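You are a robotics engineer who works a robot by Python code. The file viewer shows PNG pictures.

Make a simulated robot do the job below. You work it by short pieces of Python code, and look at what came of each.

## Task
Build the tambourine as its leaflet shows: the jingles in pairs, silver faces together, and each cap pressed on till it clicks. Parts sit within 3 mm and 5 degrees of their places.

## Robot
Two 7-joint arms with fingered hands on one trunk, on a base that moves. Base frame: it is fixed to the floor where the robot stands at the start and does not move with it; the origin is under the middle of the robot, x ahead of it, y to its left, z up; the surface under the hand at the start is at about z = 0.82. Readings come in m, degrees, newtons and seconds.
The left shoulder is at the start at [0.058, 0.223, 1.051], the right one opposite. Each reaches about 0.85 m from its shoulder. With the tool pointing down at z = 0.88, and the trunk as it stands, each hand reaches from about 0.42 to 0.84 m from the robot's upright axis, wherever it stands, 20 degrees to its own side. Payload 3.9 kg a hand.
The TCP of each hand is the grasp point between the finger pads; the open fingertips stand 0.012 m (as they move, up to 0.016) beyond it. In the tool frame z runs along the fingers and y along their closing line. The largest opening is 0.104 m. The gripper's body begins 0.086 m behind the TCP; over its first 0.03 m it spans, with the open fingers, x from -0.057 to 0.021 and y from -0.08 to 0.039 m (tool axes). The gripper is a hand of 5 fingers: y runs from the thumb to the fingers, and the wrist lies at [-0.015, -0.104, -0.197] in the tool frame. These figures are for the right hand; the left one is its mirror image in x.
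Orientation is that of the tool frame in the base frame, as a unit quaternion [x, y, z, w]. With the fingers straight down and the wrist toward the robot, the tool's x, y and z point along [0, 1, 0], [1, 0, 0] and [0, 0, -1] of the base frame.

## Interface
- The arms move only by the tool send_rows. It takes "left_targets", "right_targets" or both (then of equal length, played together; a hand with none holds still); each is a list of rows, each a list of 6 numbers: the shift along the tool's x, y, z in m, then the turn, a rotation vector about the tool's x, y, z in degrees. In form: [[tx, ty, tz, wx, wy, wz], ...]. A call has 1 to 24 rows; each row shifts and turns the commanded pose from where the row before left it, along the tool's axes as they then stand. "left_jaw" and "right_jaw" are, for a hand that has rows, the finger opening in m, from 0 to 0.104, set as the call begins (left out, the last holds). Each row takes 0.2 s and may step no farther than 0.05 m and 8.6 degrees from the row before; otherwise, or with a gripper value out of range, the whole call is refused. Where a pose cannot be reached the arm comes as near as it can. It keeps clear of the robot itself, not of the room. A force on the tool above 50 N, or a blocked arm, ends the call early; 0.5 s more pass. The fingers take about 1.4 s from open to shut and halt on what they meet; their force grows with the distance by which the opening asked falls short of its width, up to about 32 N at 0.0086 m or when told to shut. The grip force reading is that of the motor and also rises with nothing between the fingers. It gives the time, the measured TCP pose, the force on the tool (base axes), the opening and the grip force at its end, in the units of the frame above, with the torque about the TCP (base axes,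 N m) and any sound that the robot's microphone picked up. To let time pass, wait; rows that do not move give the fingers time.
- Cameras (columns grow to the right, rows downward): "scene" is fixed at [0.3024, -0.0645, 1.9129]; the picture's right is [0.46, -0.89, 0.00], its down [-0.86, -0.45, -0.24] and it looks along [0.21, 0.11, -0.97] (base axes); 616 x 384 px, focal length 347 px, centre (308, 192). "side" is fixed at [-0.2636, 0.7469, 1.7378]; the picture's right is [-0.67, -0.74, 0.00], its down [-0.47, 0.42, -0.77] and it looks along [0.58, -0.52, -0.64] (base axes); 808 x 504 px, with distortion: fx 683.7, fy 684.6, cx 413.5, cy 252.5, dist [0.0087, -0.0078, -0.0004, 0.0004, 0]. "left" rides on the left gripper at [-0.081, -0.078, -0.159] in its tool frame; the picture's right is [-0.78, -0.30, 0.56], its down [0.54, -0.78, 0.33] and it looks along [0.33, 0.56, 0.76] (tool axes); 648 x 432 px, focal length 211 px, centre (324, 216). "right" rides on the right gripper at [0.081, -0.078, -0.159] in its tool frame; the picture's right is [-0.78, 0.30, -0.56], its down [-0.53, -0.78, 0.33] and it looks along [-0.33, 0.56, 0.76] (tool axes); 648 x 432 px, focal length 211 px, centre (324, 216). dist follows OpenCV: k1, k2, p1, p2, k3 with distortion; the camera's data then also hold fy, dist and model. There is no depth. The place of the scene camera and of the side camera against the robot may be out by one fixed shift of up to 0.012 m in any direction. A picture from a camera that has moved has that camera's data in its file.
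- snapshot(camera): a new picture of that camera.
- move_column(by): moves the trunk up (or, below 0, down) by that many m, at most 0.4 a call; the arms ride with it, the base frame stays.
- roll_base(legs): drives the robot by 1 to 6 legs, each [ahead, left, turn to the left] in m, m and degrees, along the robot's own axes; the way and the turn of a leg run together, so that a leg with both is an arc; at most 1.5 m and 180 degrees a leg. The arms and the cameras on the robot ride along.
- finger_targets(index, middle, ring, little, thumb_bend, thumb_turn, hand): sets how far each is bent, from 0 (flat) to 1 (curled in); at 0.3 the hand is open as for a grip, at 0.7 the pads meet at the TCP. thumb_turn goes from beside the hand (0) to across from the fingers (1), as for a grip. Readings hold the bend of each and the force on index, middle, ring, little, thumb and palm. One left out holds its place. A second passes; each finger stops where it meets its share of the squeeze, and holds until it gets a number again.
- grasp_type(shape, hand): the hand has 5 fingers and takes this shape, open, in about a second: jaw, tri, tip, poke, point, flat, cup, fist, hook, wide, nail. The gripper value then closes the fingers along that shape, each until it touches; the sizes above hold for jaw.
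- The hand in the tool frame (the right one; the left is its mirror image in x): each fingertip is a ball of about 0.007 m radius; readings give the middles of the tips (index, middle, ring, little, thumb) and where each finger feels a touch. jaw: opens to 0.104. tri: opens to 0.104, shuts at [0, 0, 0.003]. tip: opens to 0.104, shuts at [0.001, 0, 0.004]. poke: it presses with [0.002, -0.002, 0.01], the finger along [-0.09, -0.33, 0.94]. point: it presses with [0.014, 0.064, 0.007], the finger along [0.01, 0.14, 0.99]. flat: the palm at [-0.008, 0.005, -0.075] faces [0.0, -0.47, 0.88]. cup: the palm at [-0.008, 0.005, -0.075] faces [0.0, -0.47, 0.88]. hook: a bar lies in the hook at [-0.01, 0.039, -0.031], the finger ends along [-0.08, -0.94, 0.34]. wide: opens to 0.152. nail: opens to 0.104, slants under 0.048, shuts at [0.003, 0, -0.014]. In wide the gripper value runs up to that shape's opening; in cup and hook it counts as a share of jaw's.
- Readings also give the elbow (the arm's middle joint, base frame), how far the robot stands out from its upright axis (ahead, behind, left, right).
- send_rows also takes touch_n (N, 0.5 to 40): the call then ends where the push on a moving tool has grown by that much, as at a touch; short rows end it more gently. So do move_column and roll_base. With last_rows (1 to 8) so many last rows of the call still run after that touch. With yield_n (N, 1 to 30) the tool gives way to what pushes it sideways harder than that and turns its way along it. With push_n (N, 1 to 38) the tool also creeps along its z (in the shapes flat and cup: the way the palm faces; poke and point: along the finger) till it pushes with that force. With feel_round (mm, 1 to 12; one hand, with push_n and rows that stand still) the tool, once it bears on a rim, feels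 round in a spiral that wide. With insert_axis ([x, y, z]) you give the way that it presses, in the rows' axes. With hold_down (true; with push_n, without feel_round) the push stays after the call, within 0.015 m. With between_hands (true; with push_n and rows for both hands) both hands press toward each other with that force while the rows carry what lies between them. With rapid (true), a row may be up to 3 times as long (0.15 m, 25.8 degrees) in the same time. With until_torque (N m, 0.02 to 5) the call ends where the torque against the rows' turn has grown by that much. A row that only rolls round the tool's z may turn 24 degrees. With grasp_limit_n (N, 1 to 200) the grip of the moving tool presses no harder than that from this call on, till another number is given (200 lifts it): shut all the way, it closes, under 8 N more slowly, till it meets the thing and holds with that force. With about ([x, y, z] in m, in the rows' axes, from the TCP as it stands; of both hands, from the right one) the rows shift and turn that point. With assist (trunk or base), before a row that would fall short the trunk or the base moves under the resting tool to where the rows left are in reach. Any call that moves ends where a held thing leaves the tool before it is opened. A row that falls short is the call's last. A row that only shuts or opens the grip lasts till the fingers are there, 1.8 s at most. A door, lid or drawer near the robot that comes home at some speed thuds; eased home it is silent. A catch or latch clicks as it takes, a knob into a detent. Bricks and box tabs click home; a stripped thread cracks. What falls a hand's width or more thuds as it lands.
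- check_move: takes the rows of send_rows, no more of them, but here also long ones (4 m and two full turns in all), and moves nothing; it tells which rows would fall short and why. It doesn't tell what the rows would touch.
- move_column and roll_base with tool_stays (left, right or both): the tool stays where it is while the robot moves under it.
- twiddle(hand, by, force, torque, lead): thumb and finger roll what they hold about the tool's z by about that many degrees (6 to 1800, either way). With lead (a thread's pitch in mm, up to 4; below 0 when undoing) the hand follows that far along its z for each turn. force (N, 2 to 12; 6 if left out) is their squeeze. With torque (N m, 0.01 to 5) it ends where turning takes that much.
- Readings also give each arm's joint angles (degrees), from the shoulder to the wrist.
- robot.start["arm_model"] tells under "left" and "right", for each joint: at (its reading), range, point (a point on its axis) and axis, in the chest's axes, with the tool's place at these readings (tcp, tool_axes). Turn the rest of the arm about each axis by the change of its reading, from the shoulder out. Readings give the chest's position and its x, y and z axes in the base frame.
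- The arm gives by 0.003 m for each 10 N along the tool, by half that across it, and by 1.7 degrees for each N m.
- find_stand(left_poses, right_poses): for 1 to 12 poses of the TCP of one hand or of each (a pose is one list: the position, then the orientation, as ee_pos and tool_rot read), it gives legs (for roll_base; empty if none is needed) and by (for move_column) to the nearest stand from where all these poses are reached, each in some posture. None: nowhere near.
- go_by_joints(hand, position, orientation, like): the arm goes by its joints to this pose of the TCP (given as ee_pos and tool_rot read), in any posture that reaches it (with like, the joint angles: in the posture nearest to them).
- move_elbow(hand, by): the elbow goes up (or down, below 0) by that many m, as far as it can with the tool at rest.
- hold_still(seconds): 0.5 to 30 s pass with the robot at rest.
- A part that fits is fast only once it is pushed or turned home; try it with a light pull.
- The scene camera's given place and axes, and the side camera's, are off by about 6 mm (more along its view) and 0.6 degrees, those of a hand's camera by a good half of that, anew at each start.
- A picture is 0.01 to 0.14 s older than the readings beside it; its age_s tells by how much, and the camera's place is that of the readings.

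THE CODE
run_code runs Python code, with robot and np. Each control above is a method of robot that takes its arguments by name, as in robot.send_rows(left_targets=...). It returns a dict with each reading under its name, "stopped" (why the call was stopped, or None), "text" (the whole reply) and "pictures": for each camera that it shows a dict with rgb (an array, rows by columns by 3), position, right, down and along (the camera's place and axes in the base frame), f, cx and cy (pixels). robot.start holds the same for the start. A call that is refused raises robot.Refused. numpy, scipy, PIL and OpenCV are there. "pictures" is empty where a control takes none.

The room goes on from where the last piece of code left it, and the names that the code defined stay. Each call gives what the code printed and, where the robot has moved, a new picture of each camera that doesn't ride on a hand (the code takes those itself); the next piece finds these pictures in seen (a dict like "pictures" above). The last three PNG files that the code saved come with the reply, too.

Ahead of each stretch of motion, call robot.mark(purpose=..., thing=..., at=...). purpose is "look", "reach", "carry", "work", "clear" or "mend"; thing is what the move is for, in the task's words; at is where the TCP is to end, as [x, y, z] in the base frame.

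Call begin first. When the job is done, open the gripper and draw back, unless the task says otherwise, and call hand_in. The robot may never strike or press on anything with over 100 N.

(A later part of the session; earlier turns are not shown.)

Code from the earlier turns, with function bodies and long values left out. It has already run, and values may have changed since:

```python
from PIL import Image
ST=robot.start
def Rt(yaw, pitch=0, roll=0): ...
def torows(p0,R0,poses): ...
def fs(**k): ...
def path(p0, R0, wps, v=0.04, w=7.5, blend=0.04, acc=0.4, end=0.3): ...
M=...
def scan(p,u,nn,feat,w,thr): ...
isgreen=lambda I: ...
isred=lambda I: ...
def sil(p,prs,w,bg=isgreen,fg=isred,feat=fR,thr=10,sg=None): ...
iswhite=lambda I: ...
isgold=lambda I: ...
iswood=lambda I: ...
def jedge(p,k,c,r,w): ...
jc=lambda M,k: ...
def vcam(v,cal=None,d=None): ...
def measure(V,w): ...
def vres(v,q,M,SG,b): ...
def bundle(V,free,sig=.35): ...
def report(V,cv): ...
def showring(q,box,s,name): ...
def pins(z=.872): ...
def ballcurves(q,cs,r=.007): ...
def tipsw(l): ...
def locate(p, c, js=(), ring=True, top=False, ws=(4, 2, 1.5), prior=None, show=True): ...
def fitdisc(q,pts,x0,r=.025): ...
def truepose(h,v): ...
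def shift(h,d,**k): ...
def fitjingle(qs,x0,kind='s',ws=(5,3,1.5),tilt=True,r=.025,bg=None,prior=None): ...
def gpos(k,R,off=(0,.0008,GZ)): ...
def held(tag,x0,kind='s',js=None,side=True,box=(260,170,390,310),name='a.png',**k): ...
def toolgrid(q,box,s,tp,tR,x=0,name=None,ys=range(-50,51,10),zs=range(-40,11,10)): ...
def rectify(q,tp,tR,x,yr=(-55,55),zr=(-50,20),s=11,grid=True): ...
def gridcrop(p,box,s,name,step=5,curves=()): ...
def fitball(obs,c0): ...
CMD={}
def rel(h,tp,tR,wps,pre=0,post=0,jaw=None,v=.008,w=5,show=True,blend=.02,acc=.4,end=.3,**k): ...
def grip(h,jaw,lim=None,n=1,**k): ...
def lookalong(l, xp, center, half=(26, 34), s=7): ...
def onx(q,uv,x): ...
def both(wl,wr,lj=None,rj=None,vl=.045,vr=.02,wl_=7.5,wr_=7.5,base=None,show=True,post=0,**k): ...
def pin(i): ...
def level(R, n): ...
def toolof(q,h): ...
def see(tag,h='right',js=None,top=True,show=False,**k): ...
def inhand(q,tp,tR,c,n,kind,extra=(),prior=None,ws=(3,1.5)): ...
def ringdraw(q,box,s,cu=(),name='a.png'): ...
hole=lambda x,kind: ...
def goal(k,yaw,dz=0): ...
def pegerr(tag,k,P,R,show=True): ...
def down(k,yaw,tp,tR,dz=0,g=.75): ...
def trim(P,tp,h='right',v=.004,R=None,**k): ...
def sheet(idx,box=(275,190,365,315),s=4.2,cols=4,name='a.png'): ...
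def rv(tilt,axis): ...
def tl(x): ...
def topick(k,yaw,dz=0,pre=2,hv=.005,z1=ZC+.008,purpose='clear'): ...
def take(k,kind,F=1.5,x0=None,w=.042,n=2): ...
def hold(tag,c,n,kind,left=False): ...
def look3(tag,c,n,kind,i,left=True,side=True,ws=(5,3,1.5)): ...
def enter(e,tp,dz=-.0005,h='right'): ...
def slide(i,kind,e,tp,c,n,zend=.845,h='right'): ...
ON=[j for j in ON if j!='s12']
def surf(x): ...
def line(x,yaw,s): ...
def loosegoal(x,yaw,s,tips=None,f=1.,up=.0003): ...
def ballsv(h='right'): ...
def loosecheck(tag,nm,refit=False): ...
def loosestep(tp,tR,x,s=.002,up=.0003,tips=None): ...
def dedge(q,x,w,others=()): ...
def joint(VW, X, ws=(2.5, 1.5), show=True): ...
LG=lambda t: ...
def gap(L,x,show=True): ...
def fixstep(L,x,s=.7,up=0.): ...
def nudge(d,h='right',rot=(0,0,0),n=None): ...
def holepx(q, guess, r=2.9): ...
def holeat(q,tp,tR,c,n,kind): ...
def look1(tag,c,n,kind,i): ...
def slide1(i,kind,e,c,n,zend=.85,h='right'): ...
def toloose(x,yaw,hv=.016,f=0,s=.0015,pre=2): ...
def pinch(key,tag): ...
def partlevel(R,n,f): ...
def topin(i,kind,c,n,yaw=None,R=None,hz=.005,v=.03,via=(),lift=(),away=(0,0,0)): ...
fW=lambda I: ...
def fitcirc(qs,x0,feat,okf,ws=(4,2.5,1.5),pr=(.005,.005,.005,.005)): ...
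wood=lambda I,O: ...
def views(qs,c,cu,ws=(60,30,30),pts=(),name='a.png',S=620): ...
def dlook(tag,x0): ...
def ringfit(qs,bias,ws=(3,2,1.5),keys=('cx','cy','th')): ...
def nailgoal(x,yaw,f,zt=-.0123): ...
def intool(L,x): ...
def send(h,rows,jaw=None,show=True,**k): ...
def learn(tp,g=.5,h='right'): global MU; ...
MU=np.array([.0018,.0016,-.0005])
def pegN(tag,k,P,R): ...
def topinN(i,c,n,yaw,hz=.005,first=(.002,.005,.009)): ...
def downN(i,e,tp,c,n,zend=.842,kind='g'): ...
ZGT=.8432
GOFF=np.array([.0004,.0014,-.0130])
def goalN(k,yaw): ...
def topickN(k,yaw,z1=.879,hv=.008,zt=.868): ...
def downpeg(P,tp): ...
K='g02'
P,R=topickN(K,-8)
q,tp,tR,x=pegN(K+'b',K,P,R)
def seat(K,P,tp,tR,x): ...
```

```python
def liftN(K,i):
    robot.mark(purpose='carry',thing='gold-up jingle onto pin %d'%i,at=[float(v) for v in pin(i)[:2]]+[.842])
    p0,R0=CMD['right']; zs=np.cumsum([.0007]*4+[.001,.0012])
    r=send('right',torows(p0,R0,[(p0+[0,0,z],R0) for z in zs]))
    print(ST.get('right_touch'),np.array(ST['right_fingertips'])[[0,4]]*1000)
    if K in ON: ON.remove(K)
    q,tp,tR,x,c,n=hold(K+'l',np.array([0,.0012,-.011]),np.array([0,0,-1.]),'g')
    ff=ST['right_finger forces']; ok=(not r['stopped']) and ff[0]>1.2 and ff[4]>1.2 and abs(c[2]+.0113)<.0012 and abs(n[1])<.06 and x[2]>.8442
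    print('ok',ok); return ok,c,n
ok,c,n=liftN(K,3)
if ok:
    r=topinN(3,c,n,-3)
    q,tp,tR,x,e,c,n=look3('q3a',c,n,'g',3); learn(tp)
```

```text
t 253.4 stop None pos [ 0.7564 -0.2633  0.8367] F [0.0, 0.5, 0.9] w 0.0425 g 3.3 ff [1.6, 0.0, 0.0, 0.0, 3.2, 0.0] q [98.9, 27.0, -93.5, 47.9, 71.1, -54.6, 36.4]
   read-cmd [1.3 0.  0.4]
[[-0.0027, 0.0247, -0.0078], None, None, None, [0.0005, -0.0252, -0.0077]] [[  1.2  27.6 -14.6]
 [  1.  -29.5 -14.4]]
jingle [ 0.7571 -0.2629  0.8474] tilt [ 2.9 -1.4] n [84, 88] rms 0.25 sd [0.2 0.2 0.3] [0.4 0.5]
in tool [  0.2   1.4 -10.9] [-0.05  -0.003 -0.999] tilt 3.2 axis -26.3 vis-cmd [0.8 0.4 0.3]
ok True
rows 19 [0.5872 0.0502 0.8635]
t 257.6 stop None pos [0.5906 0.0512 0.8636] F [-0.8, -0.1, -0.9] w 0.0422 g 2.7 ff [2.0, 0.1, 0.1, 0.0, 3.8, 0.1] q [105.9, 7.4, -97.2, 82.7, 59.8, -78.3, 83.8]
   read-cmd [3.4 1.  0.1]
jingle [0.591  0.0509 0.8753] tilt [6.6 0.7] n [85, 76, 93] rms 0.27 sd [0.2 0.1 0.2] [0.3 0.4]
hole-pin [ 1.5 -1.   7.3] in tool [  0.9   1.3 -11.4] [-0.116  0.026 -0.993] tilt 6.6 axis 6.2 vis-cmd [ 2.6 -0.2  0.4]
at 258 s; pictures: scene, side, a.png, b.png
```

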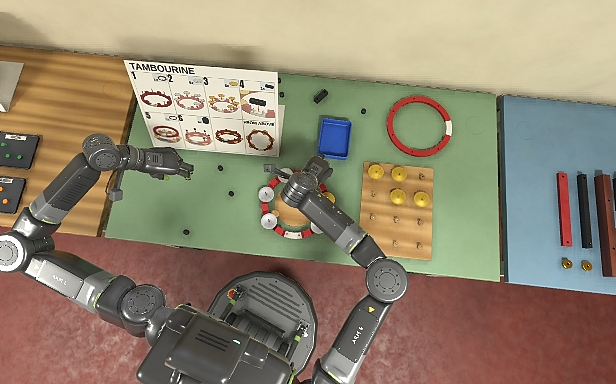

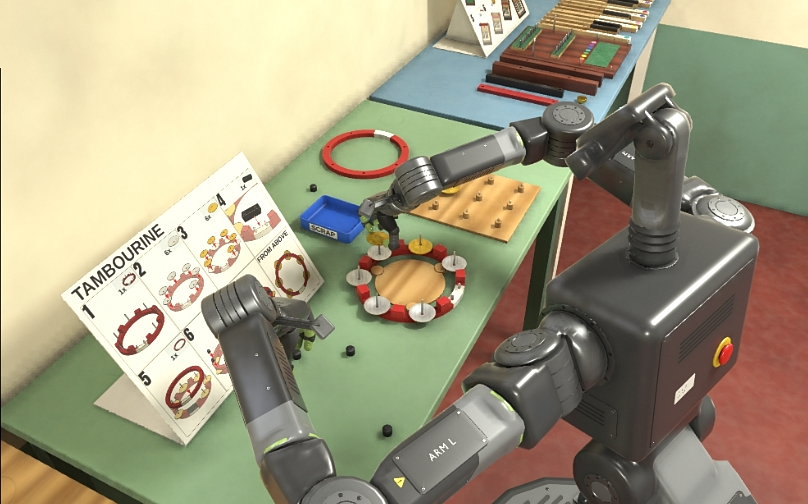

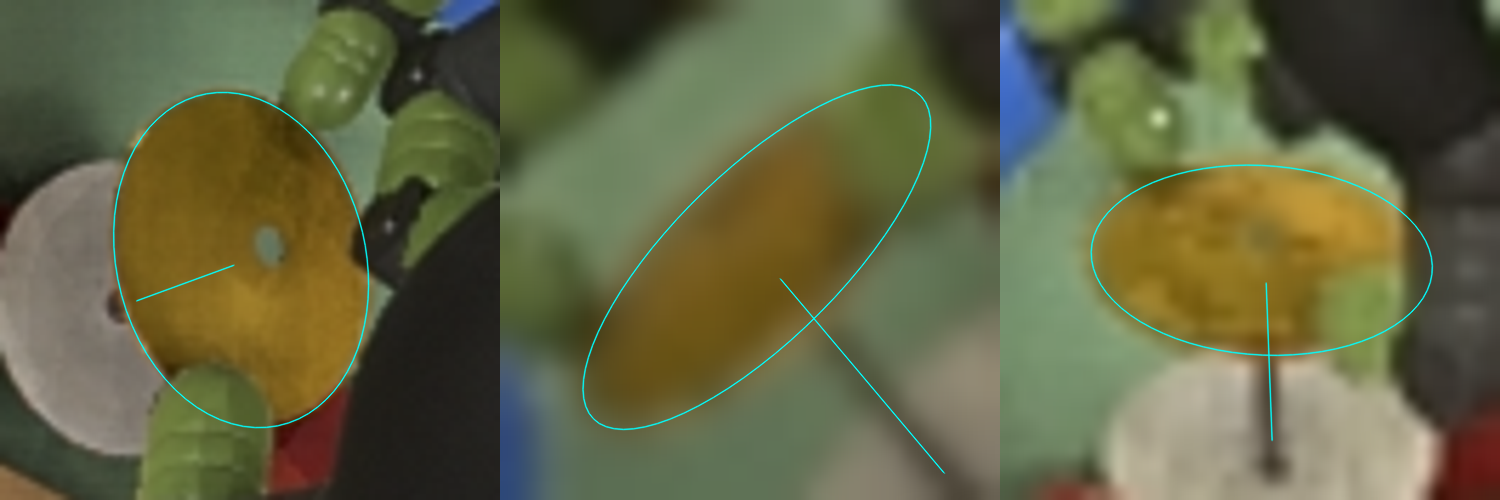

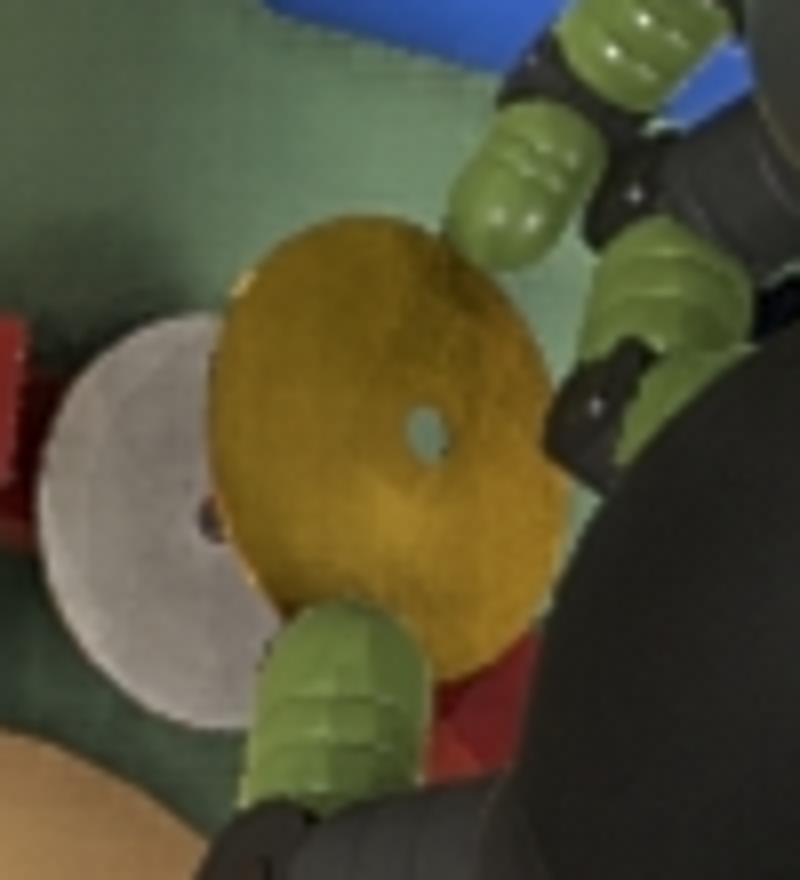

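```python
q,tp,tR,e=downN(3,e,tp,c,n)
```

```text
t 259.6 stop None pos [0.5889 0.0523 0.8429] F [-0.4, -0.2, 0.4] w 0.0426 g 3.1 ff [3.3, 0.0, 0.1, 0.1, 6.7, 0.1] q [104.8, 7.0, -99.4, 82.9, 58.5, -76.6, 85.7]
   read-cmd [3.1 1.2 1.3]
hole-pin [  0.3   0.2 -14.7] vis-cmd [2.6 0.3 0.2] [[-0.001, 0.0246, -0.0069], None, None, None, [0.0011, -0.024, -0.0092]]
at 260 s; pictures: scene, side, a.png
```

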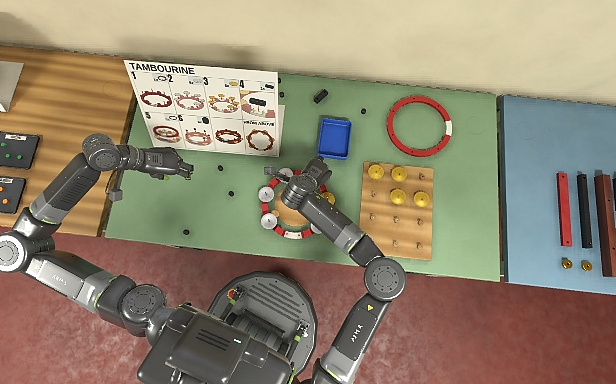

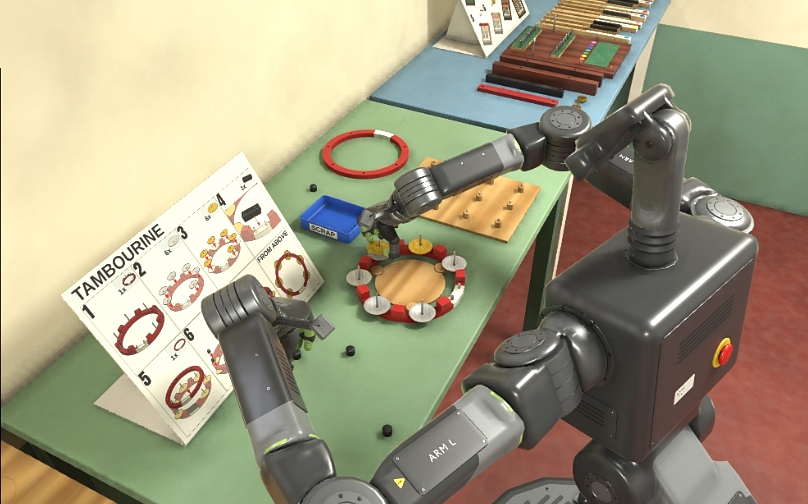

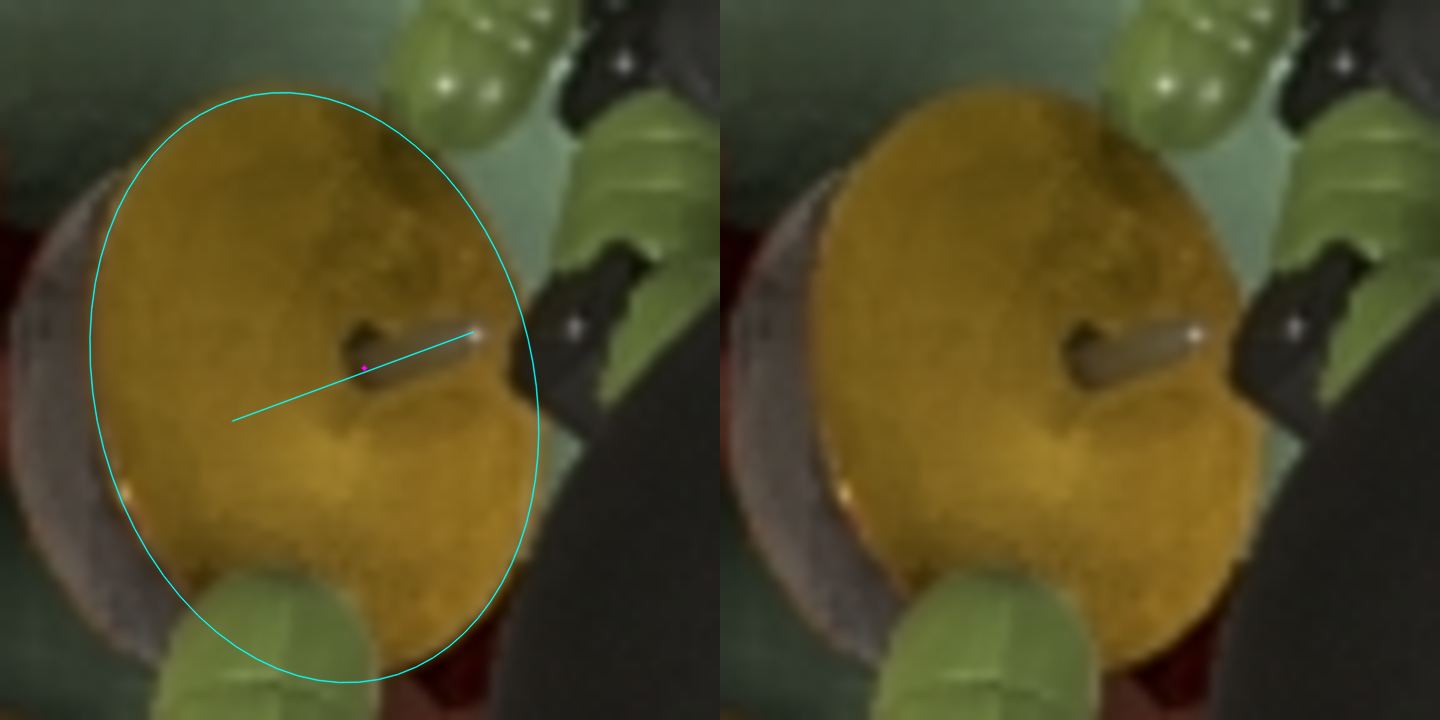

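```python
MUP=np.array([.0025,.001,-.0002]); MUR=np.array([.001,.001,-.001])
def fetch(K,yaw,**k):
    global MU,P,R,MUR
    MU=MUR.copy(); P,R=topickN(K,yaw,**k)
    q,tp,tR,x=pegN(K+'a',K,P,R); learn(tp)
    if np.linalg.norm((tp-P)[:2])>.003 or np.linalg.norm((x[:3]-jc(M,K))[:2])>.0012 or tp[2]-P[2]<.004: print('CHECK'); return q,tp,tR,x,False
    downpeg(P,tp); q,tp,tR,x=pegN(K+'b',K,P,R); learn(tp); MUR=(MUR+MU)/2
    return q,tp,tR,x,True
K='g12'; q,tp,tR,x,ok=fetch(K,-10)
```

```text
rows 13
t 264.0 stop None pos [ 0.6869 -0.2919  0.8405] F [-0.2, -0.1, 0.1] w 0.049 g 0.0 ff [0.0, 0.0, 0.0, 0.0, 0.0, 0.1] q [103.3, 42.7, -98.8, 75.2, 65.1, -58.5, 52.0]
   read-cmd [ 2.7 -1.2  1.3]
jingle [ 0.6865 -0.2895  0.8432] tilt [-0.7 -1.1] n [98] rms 0.21 sd [0.2 0.2 0.3] [0.4 0.5]
moved [ 0.   0.  -0.1]
rim top in tool [ 2.3  1.  -3.2] tool-goal [-0.1 -1.9  9.8] rot [-0.2 -0.3  0.2] vis-cmd [ 0.9 -0.9  0.8] balls [[-0.1, 33.0, -16.7], [0.5, -30.6, -17.0]] None
   step [ 0.1  1.6 -9.5]
t 265.4 stop None pos [ 0.6848 -0.2893  0.8305] F [0.9, -0.2, 0.1] w 0.049 g 0.1 ff [0.1, 0.0, 0.1, 0.0, 0.1, 0.0] q [102.2, 42.5, -98.9, 75.4, 64.0, -57.8, 53.0]
   read-cmd [ 0.5 -0.2  0.8]
jingle [ 0.6866 -0.2894  0.8429] tilt [0.8 0.1] n [93] rms 0.33 sd [0.1 0.2 0.3] [0.5 0.5]
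moved [ 0.1  0.1 -0.3]
rim top in tool [ -0.2   2.2 -13.6] tool-goal [-0.6  0.6 -0.6] rot [-0.2 -0.4  0.3] vis-cmd [ 0.3  0.  -0.1] balls [[-0.1, 33.0, -16.7], [0.5, -30.6, -17.0]] None
at 265 s; pictures: scene, side, a.png
```

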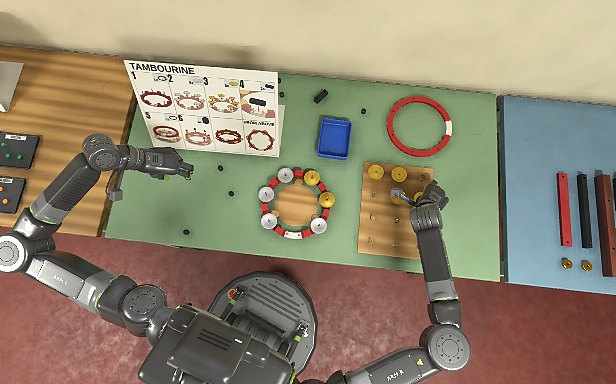

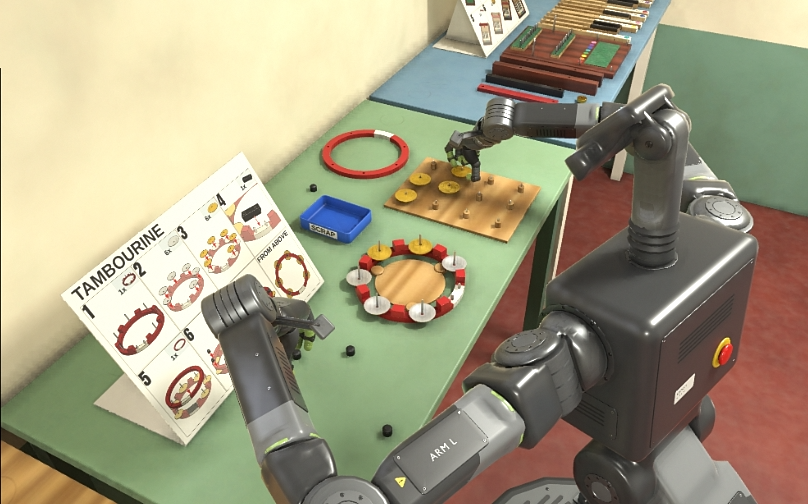

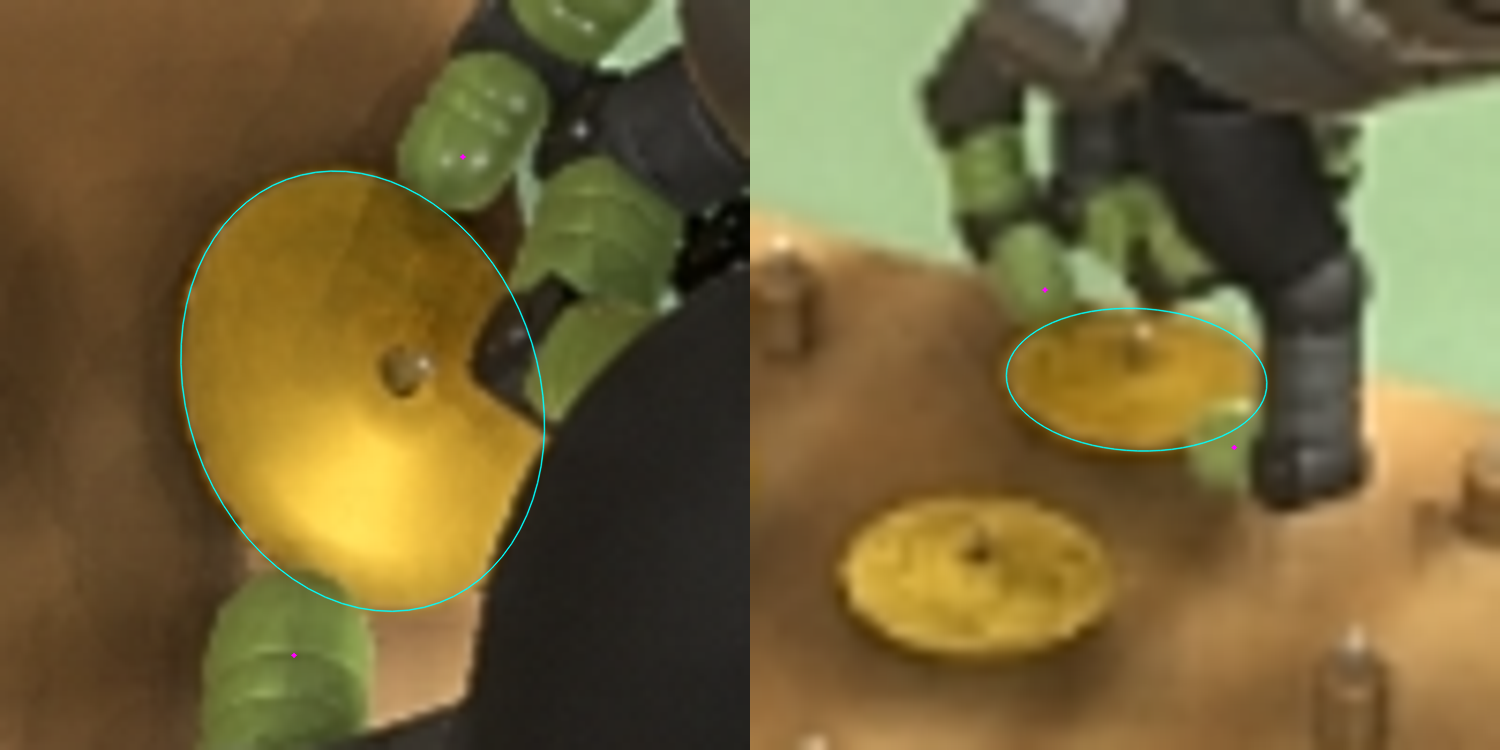

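```python
def bring(K,i,yaw,tp,tR,x):
    global MU,MUP
    o=seat(K,P,tp,tR,x)
    if o is None: return None
    ff=ST['right_finger forces']; t=np.array(ST['right_fingertips']); w=t[0,1]-t[4,1]
    if not(ff[0]>1.2 and ff[4]>1.2 and .0555<w<.0598): print('BAD SEAT',w); return None
    ok,c,n=liftN(K,i)
    if not ok: return None
    MU=MUP.copy(); r=topinN(i,c,n,yaw)
    if r['stopped']: return None
    q,tp,tR,x,e,c,n=look3('q%da'%i,c,n,'g',i); learn(tp); MUP=(MUP+MU)/2
    return q,tp,tR,x,e,c,n
o=bring(K,6,-10,tp,tR,x)
if o: q,tp,tR,x,e,c,n=o
```

```text
t 266.5 stop None pos [ 0.6871 -0.29    0.8312] F [-0.9, 0.7, 3.4] w 0.043 g 3.6 ff [2.3, 0.0, 0.1, 0.0, 3.5, 0.1] q [102.2, 42.3, -98.8, 74.8, 64.2, -57.7, 52.7]
   read-cmd [ 2.3 -0.4  1.1]
jingle [ 0.6873 -0.2892  0.8431] tilt [ 1.  -2.1] n [86] rms 0.37 sd [0.2 0.2 0.3] [0.5 0.6]
moved [ 0.7  0.4 -0.2]
rim top in tool [ -0.6   1.  -12.4] tool-goal [0.6 0.9 0.6] rot [-0.2 -0.3  0.3] vis-cmd [1.  0.7 0.7] balls [[0.5, 31.0, -16.7], [0.7, -27.6, -18.0]] [[0.0011, 0.0244, -0.0092], None, None, None, [0.001, -0.0236, -0.009]]
t 268.0 stop None pos [ 0.6872 -0.2887  0.8353] F [-0.7, 0.1, 0.0] w 0.0431 g 2.6 ff [3.4, 0.1, 0.0, 0.1, 3.0, 0.0] q [102.6, 42.5, -98.5, 75.3, 64.4, -58.3, 52.5]
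   read-cmd [2.4 0.9 0.2]
[[-0.0012, 0.0256, -0.0088], None, None, None, [0.0027, -0.0252, -0.0092]] [[  0.8  29.6 -13.6]
 [  1.4 -28.6 -14.5]]
jingle [ 0.6873 -0.2901  0.8463] tilt [-0.1 -1.4] n [82, 106] rms 0.32 sd [0.2 0.2 0.3] [0.4 0.5]
in tool [ -0.5   2.2 -11.4] [-0.007 -0.009 -1.   ] tilt 1.4 axis -94.9 vis-cmd [ 0.6  0.3 -0.3]
ok True
rows 24 [0.3978 0.1056 0.8618]
t 273.1 stop None pos [0.3997 0.1063 0.861 ] F [0.1, -0.8, -0.1] w 0.0431 g 2.9 ff [3.6, 0.0, 0.0, 0.0, 3.4, 0.0] q [107.5, -3.9, -94.8, 107.6, 63.8, -102.0, 119.8]
   read-cmd [ 1.9  0.7 -0.8]
jingle [0.402  0.1042 0.8736] tilt [-0.5  4.5] n [55, 64, 54] rms 0.43 sd [0.1 0.2 0.3] [0.4 0.6]
hole-pin [ 0.1 -1.5  5.6] in tool [ -0.5   1.9 -11.6] [ 0.021  0.084 -0.996] tilt 4.5 axis 96.3 vis-cmd [ 2.5 -0.7  0.2]
at 273 s; pictures: scene, side, a.png, b.png
```

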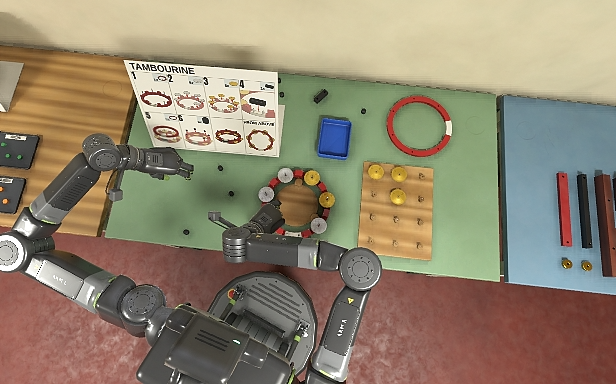

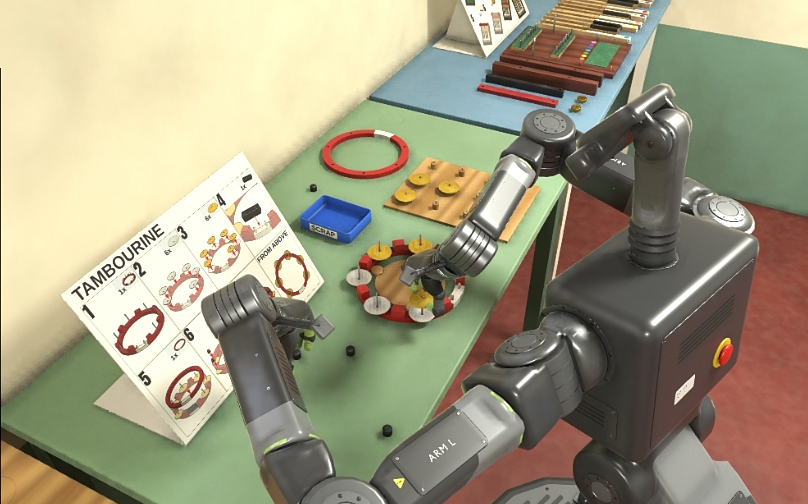

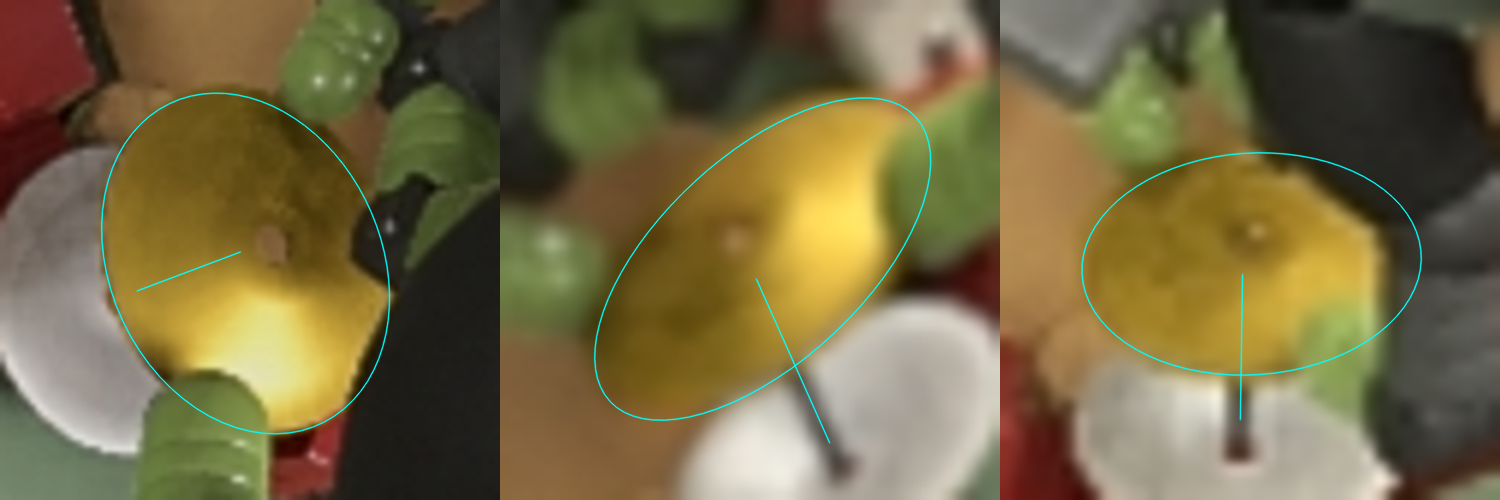

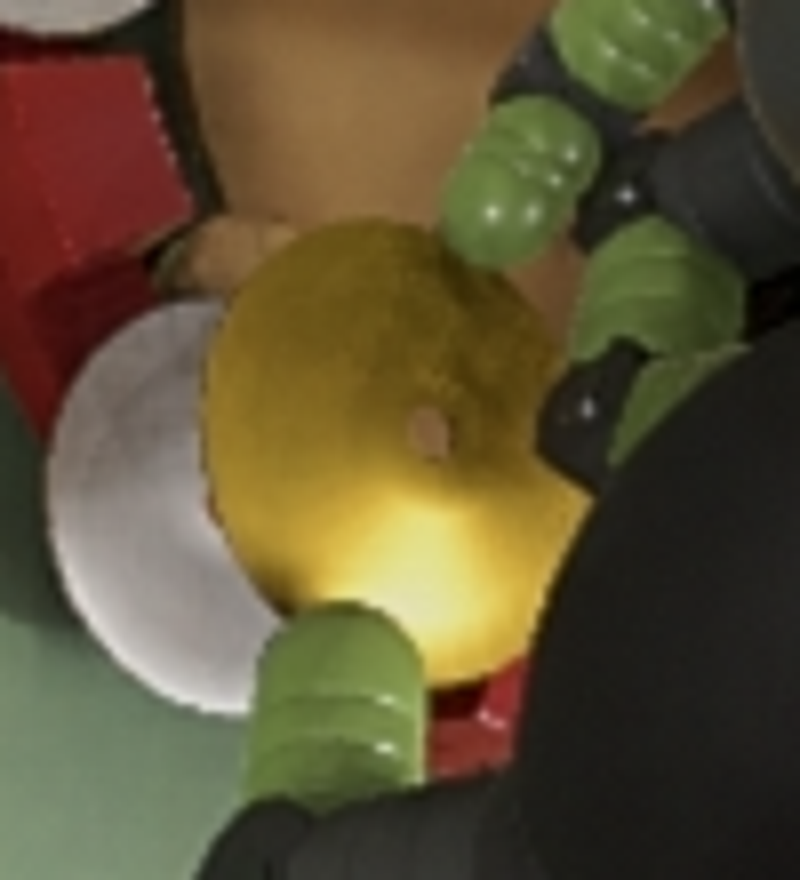

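```python
e=np.array([0.,-.0017,e[2]]); n=np.array([0,.01,-1.]); n/=np.linalg.norm(n)
q,tp,tR,e=downN(6,e,tp,c,n)
```

```text
t 274.6 stop stopped in row 5 (right hand): the force on the tool changed by as much as was asked; the commanded pose now lies on the row's line, as far along as the tool got pos [0.3994 0.1076 0.8569] F [-0.2, -0.2, -0.2] w 0.0431 g 3.0 ff [4.6, 0.0, 0.0, 0.1, 4.5, 0.0] q [106.9, -4.4, -95.3, 107.1, 63.1, -101.8, 120.0]
   read-cmd [0. 0. 0.]
hole-pin [-0.1  1.5  0.4] vis-cmd [ 2.6  0.9 -0.1] [[-0.001, 0.0245, -0.008], None, None, None, [0.003, -0.0227, -0.009]]
at 275 s; pictures: scene, side, a.png
```

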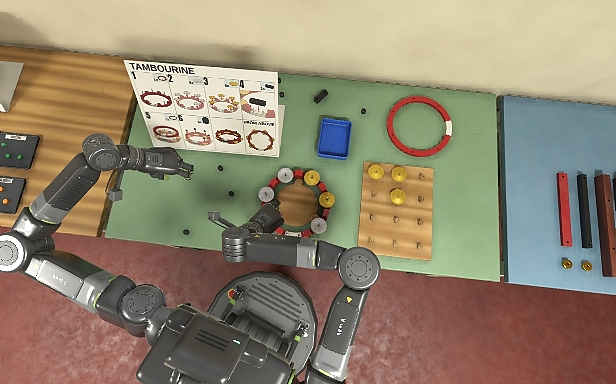

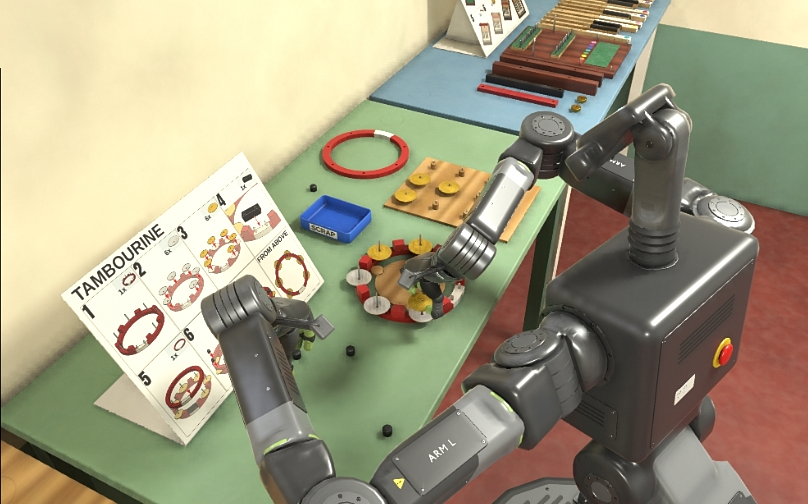

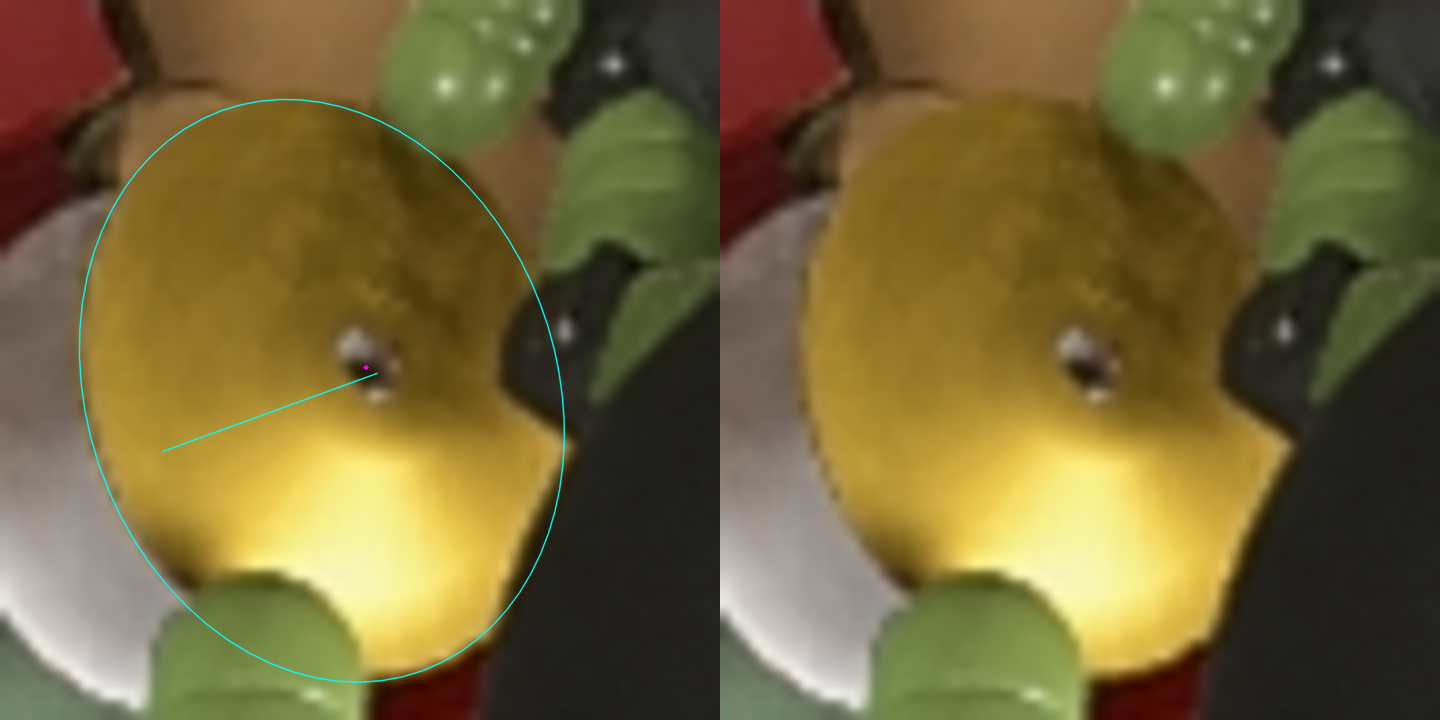

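```python
p0,R0=CMD['right']; lat=np.array([-.0007,-.0016,0]); dz=tp[2]-.842
zs=[-.0003,.0005,.002,.0045,.0085,.012,dz]
r=send('right',torows(p0,R0,[(p0+lat*min(1,(j+1)/1.5)-[0,0,z],R0) for j,z in enumerate(zs)]),touch_n=2.5)
q,tp,tR,e=look1('q6d',c,n,'g',6)
```

```text
t 276.3 stop None pos [0.3995 0.1074 0.8418] F [0.5, -0.4, 0.3] w 0.043 g 3.0 ff [4.9, 0.0, 0.0, 0.0, 4.2, 0.0] q [105.4, -4.5, -96.8, 107.4, 61.5, -101.2, 120.9]
   read-cmd [ 2.4  1.9 -0.3]
hole-pin [ -1.1   0.1 -13.6] vis-cmd [2.3 1.1 0.7] [[-0.0014, 0.0261, -0.0078], None, None, None, [0.0032, -0.0233, -0.009]]
at 276 s; pictures: scene, side, a.png
```

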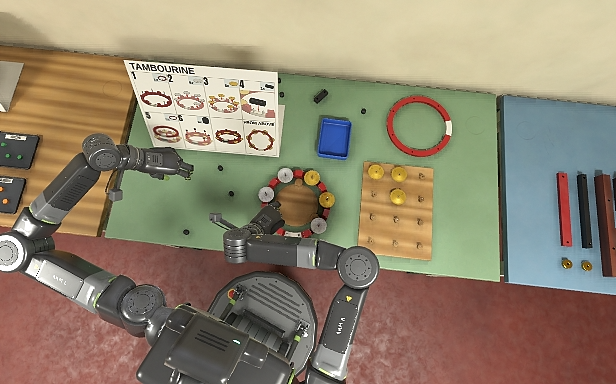

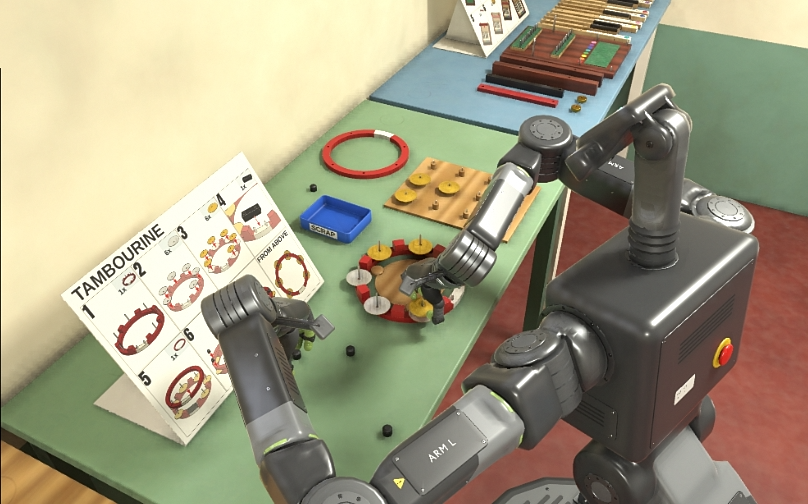

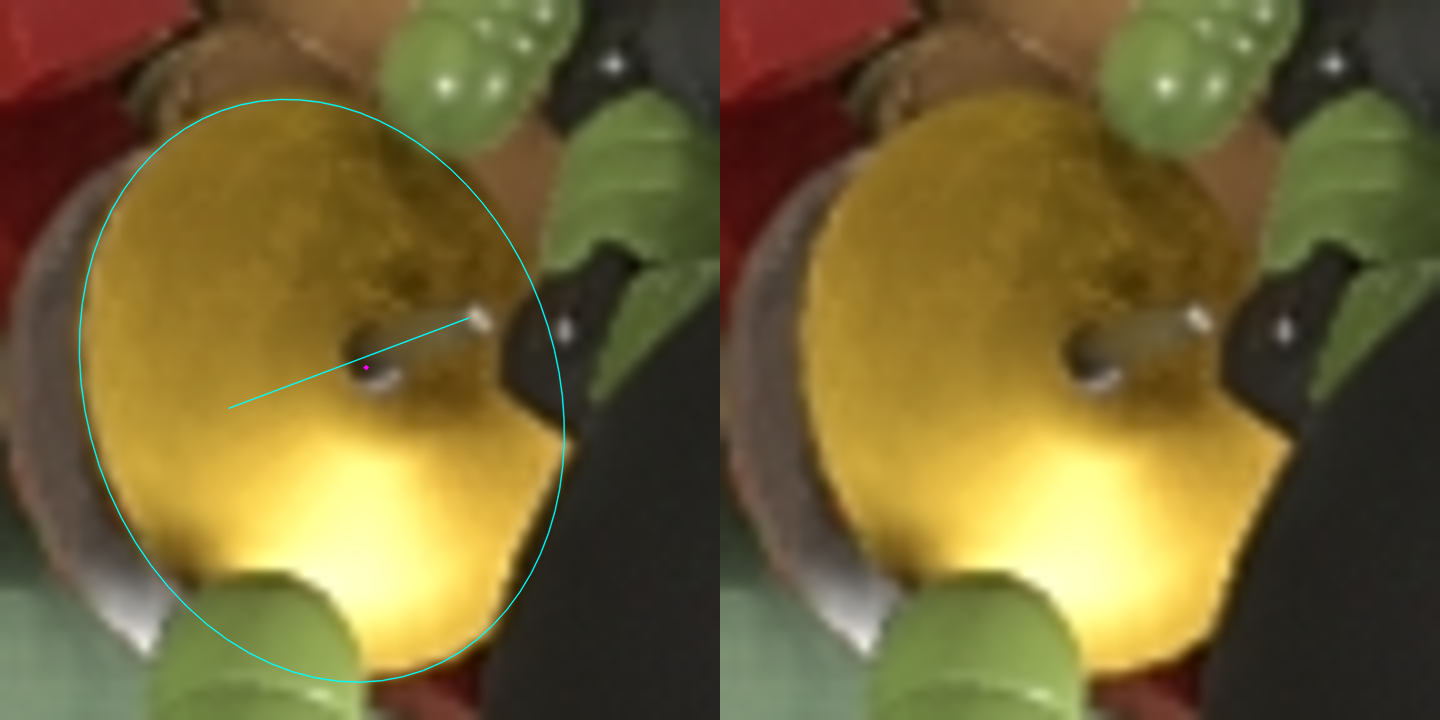

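```python
K='g01'; q,tp,tR,x,ok=fetch(K,40,zt=.872)
```

```text
rows 15
t 281.1 stop None pos [ 0.7303 -0.1941  0.8398] F [-0.1, 0.4, 0.0] w 0.049 g 0.0 ff [0.1, 0.0, 0.0, 0.0, 0.0, 0.0] q [94.9, 25.3, -81.6, 43.0, 98.5, -56.8, -27.3]
   read-cmd [ 2.6 -0.1  1. ]
jingle [ 0.7291 -0.1925  0.8432] tilt [ 0.8 -1.7] n [104] rms 0.12 sd [0.2 0.1 0.3] [0.5 0.3]
moved [-0.1 -0.1 -0.1]
rim top in tool [ 2.   0.9 -3.7] tool-goal [ 1.3 -1.   9.3] rot [-0.1 -0.4  0.1] vis-cmd [ 2.2 -0.5  0.8] balls [[0.5, 33.0, -17.8], [0.8, -30.4, -17.4]] None
   step [-1.1  0.8 -9.1]
t 282.3 stop None pos [ 0.7304 -0.1929  0.8319] F [0.0, -0.6, -0.6] w 0.049 g 0.1 ff [0.0, 0.0, 0.1, 0.1, 0.0, 0.0] q [94.1, 25.4, -81.5, 43.3, 98.2, -56.0, -27.3]
   read-cmd [3.9 0.3 2.3]
jingle [ 0.7291 -0.1925  0.8431] tilt [-0.3 -1.7] n [97] rms 0.23 sd [0.2 0.1 0.3] [0.5 0.4]
moved [-0.1 -0.1 -0.2]
rim top in tool [  1.3   1.2 -12.2] tool-goal [ 0.8 -0.6  0.8] rot [-0.1 -0.4  0.1] vis-cmd [ 2.8 -0.9  1.4] balls [[0.5, 33.0, -17.8], [0.8, -30.4, -17.4]] None
at 282 s; pictures: scene, side, a.png
```

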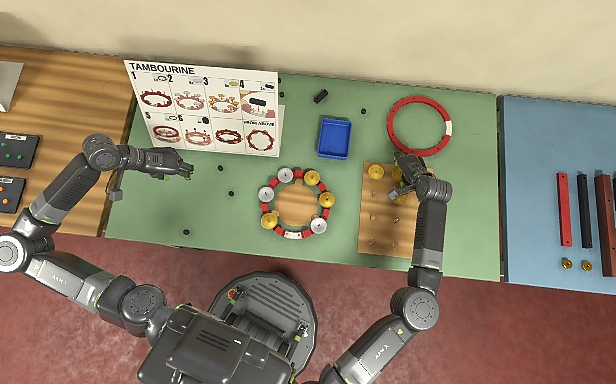

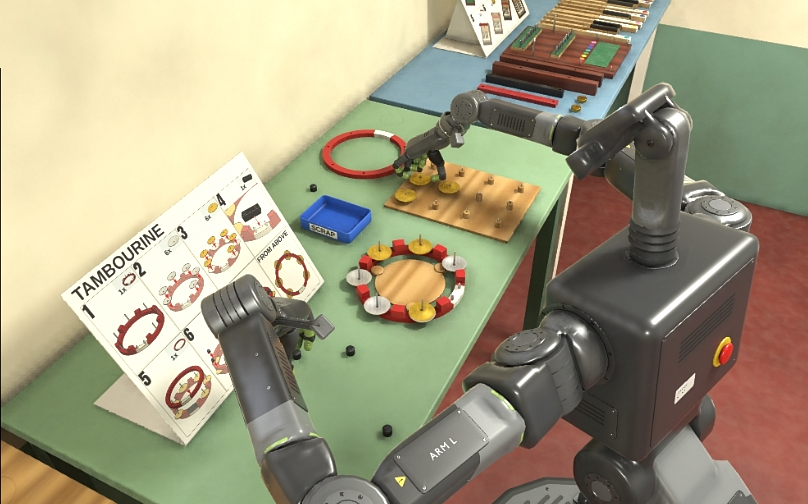

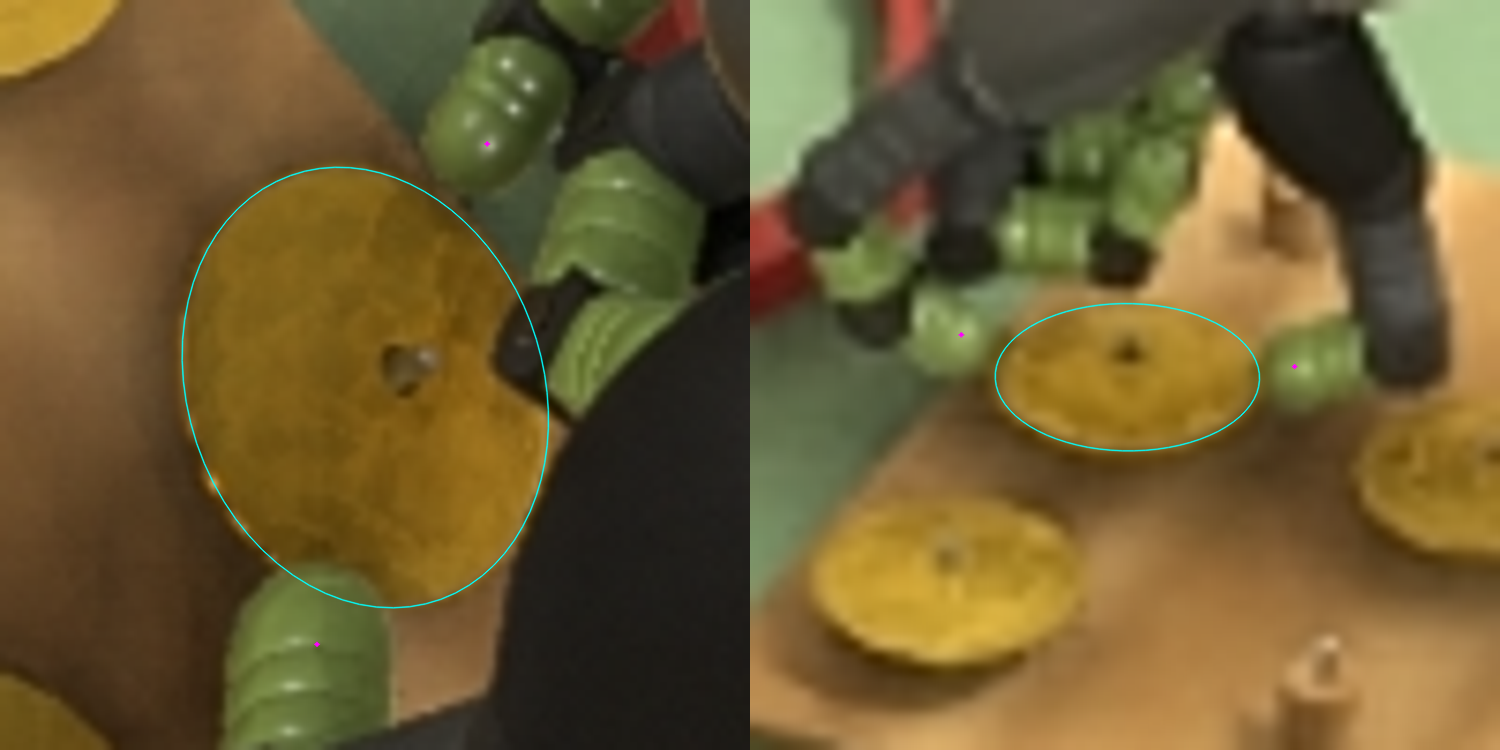

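```python
o=bring(K,4,42,tp,tR,x)
if o: q,tp,tR,x,e,c,n=o
```

```text
nudge [ 0.8 -0.3  0.8]
jingle [ 0.7291 -0.1924  0.8431] tilt [ 2.3 -0.9] n [92] rms 0.31 sd [0.2 0.1 0.3] [0.6 0.4]
moved [-0.1 -0.  -0.2]
rim top in tool [  0.7   1.  -13.8] tool-goal [ 0.6 -0.  -0.7] rot [-0.1 -0.5  0.1] vis-cmd [ 3.2 -0.8  0.5] balls [[0.5, 33.0, -17.8], [0.8, -30.4, -17.4]] None
t 284.1 stop None pos [ 0.7297 -0.1929  0.8311] F [0.4, -0.3, 2.2] w 0.0426 g 3.3 ff [5.1, 0.0, 0.0, 0.0, 3.7, 0.0] q [94.7, 25.5, -83.6, 43.3, 100.0, -55.2, -27.4]
   read-cmd [ 4.2 -0.   1.7]
jingle [ 0.7287 -0.1922  0.843 ] tilt [ 0.6 -2.1] n [86] rms 0.3 sd [0.2 0.1 0.3] [0.6 0.4]
moved [-0.5  0.1 -0.2]
rim top in tool [  0.6   1.6 -12.2] tool-goal [ 0.1 -0.4  0.8] rot [-0.1 -0.4  0.1] vis-cmd [ 3.1 -1.   1.6] balls [[1.6, 28.8, -17.5], [2.1, -27.8, -17.9]] [[-0.0004, 0.0253, -0.0082], None, None, None, [0.0018, -0.024, -0.009]]
t 285.8 stop None pos [ 0.7275 -0.1938  0.835 ] F [-0.4, 0.0, 0.5] w 0.0418 g 2.8 ff [4.4, 0.0, 0.1, 0.1, 4.4, 0.1] q [95.0, 26.1, -83.6, 44.4, 99.7, -55.5, -26.7]
   read-cmd [ 2.  -0.9  0.6]
[[-0.001, 0.0253, -0.0079], None, None, None, [0.0031, -0.0243, -0.0095]] [[  1.3  27.5 -13.1]
 [  1.5 -28.7 -14.4]]
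jingle [ 0.7276 -0.193   0.8473] tilt [-2.3 -1.7] n [82, 103] rms 0.41 sd [0.2 0.1 0.3] [0.5 0.4]
in tool [  0.6   1.5 -11.8] [ 0.043  0.014 -0.999] tilt 2.8 axis -142.2 vis-cmd [ 1.5 -1.6  1.1]
ok True
rows 20 [0.5533 0.1295 0.8613]
t 290.2 stop None pos [0.558  0.1299 0.8623] F [-0.4, 0.1, -0.3] w 0.0416 g 3.0 ff [4.2, 0.0, 0.0, 0.0, 4.3, 0.1] q [105.1, 6.0, -95.9, 80.7, 72.5, -55.1, 40.8]
   read-cmd [4.7 0.4 1. ]
jingle [0.5585 0.1314 0.874 ] tilt [-2.9 -0.9] n [69, 100, 94] rms 0.3 sd [0.2 0.1 0.2] [0.4 0.3]
hole-pin [ 2.  -0.1  6. ] in tool [  0.8   1.2 -12.1] [ 0.043  0.03  -0.999] tilt 3.1 axis -163.8 vis-cmd [4.9 0.4 0.6]
at 290 s; pictures: scene, side, a.png, b.png
```

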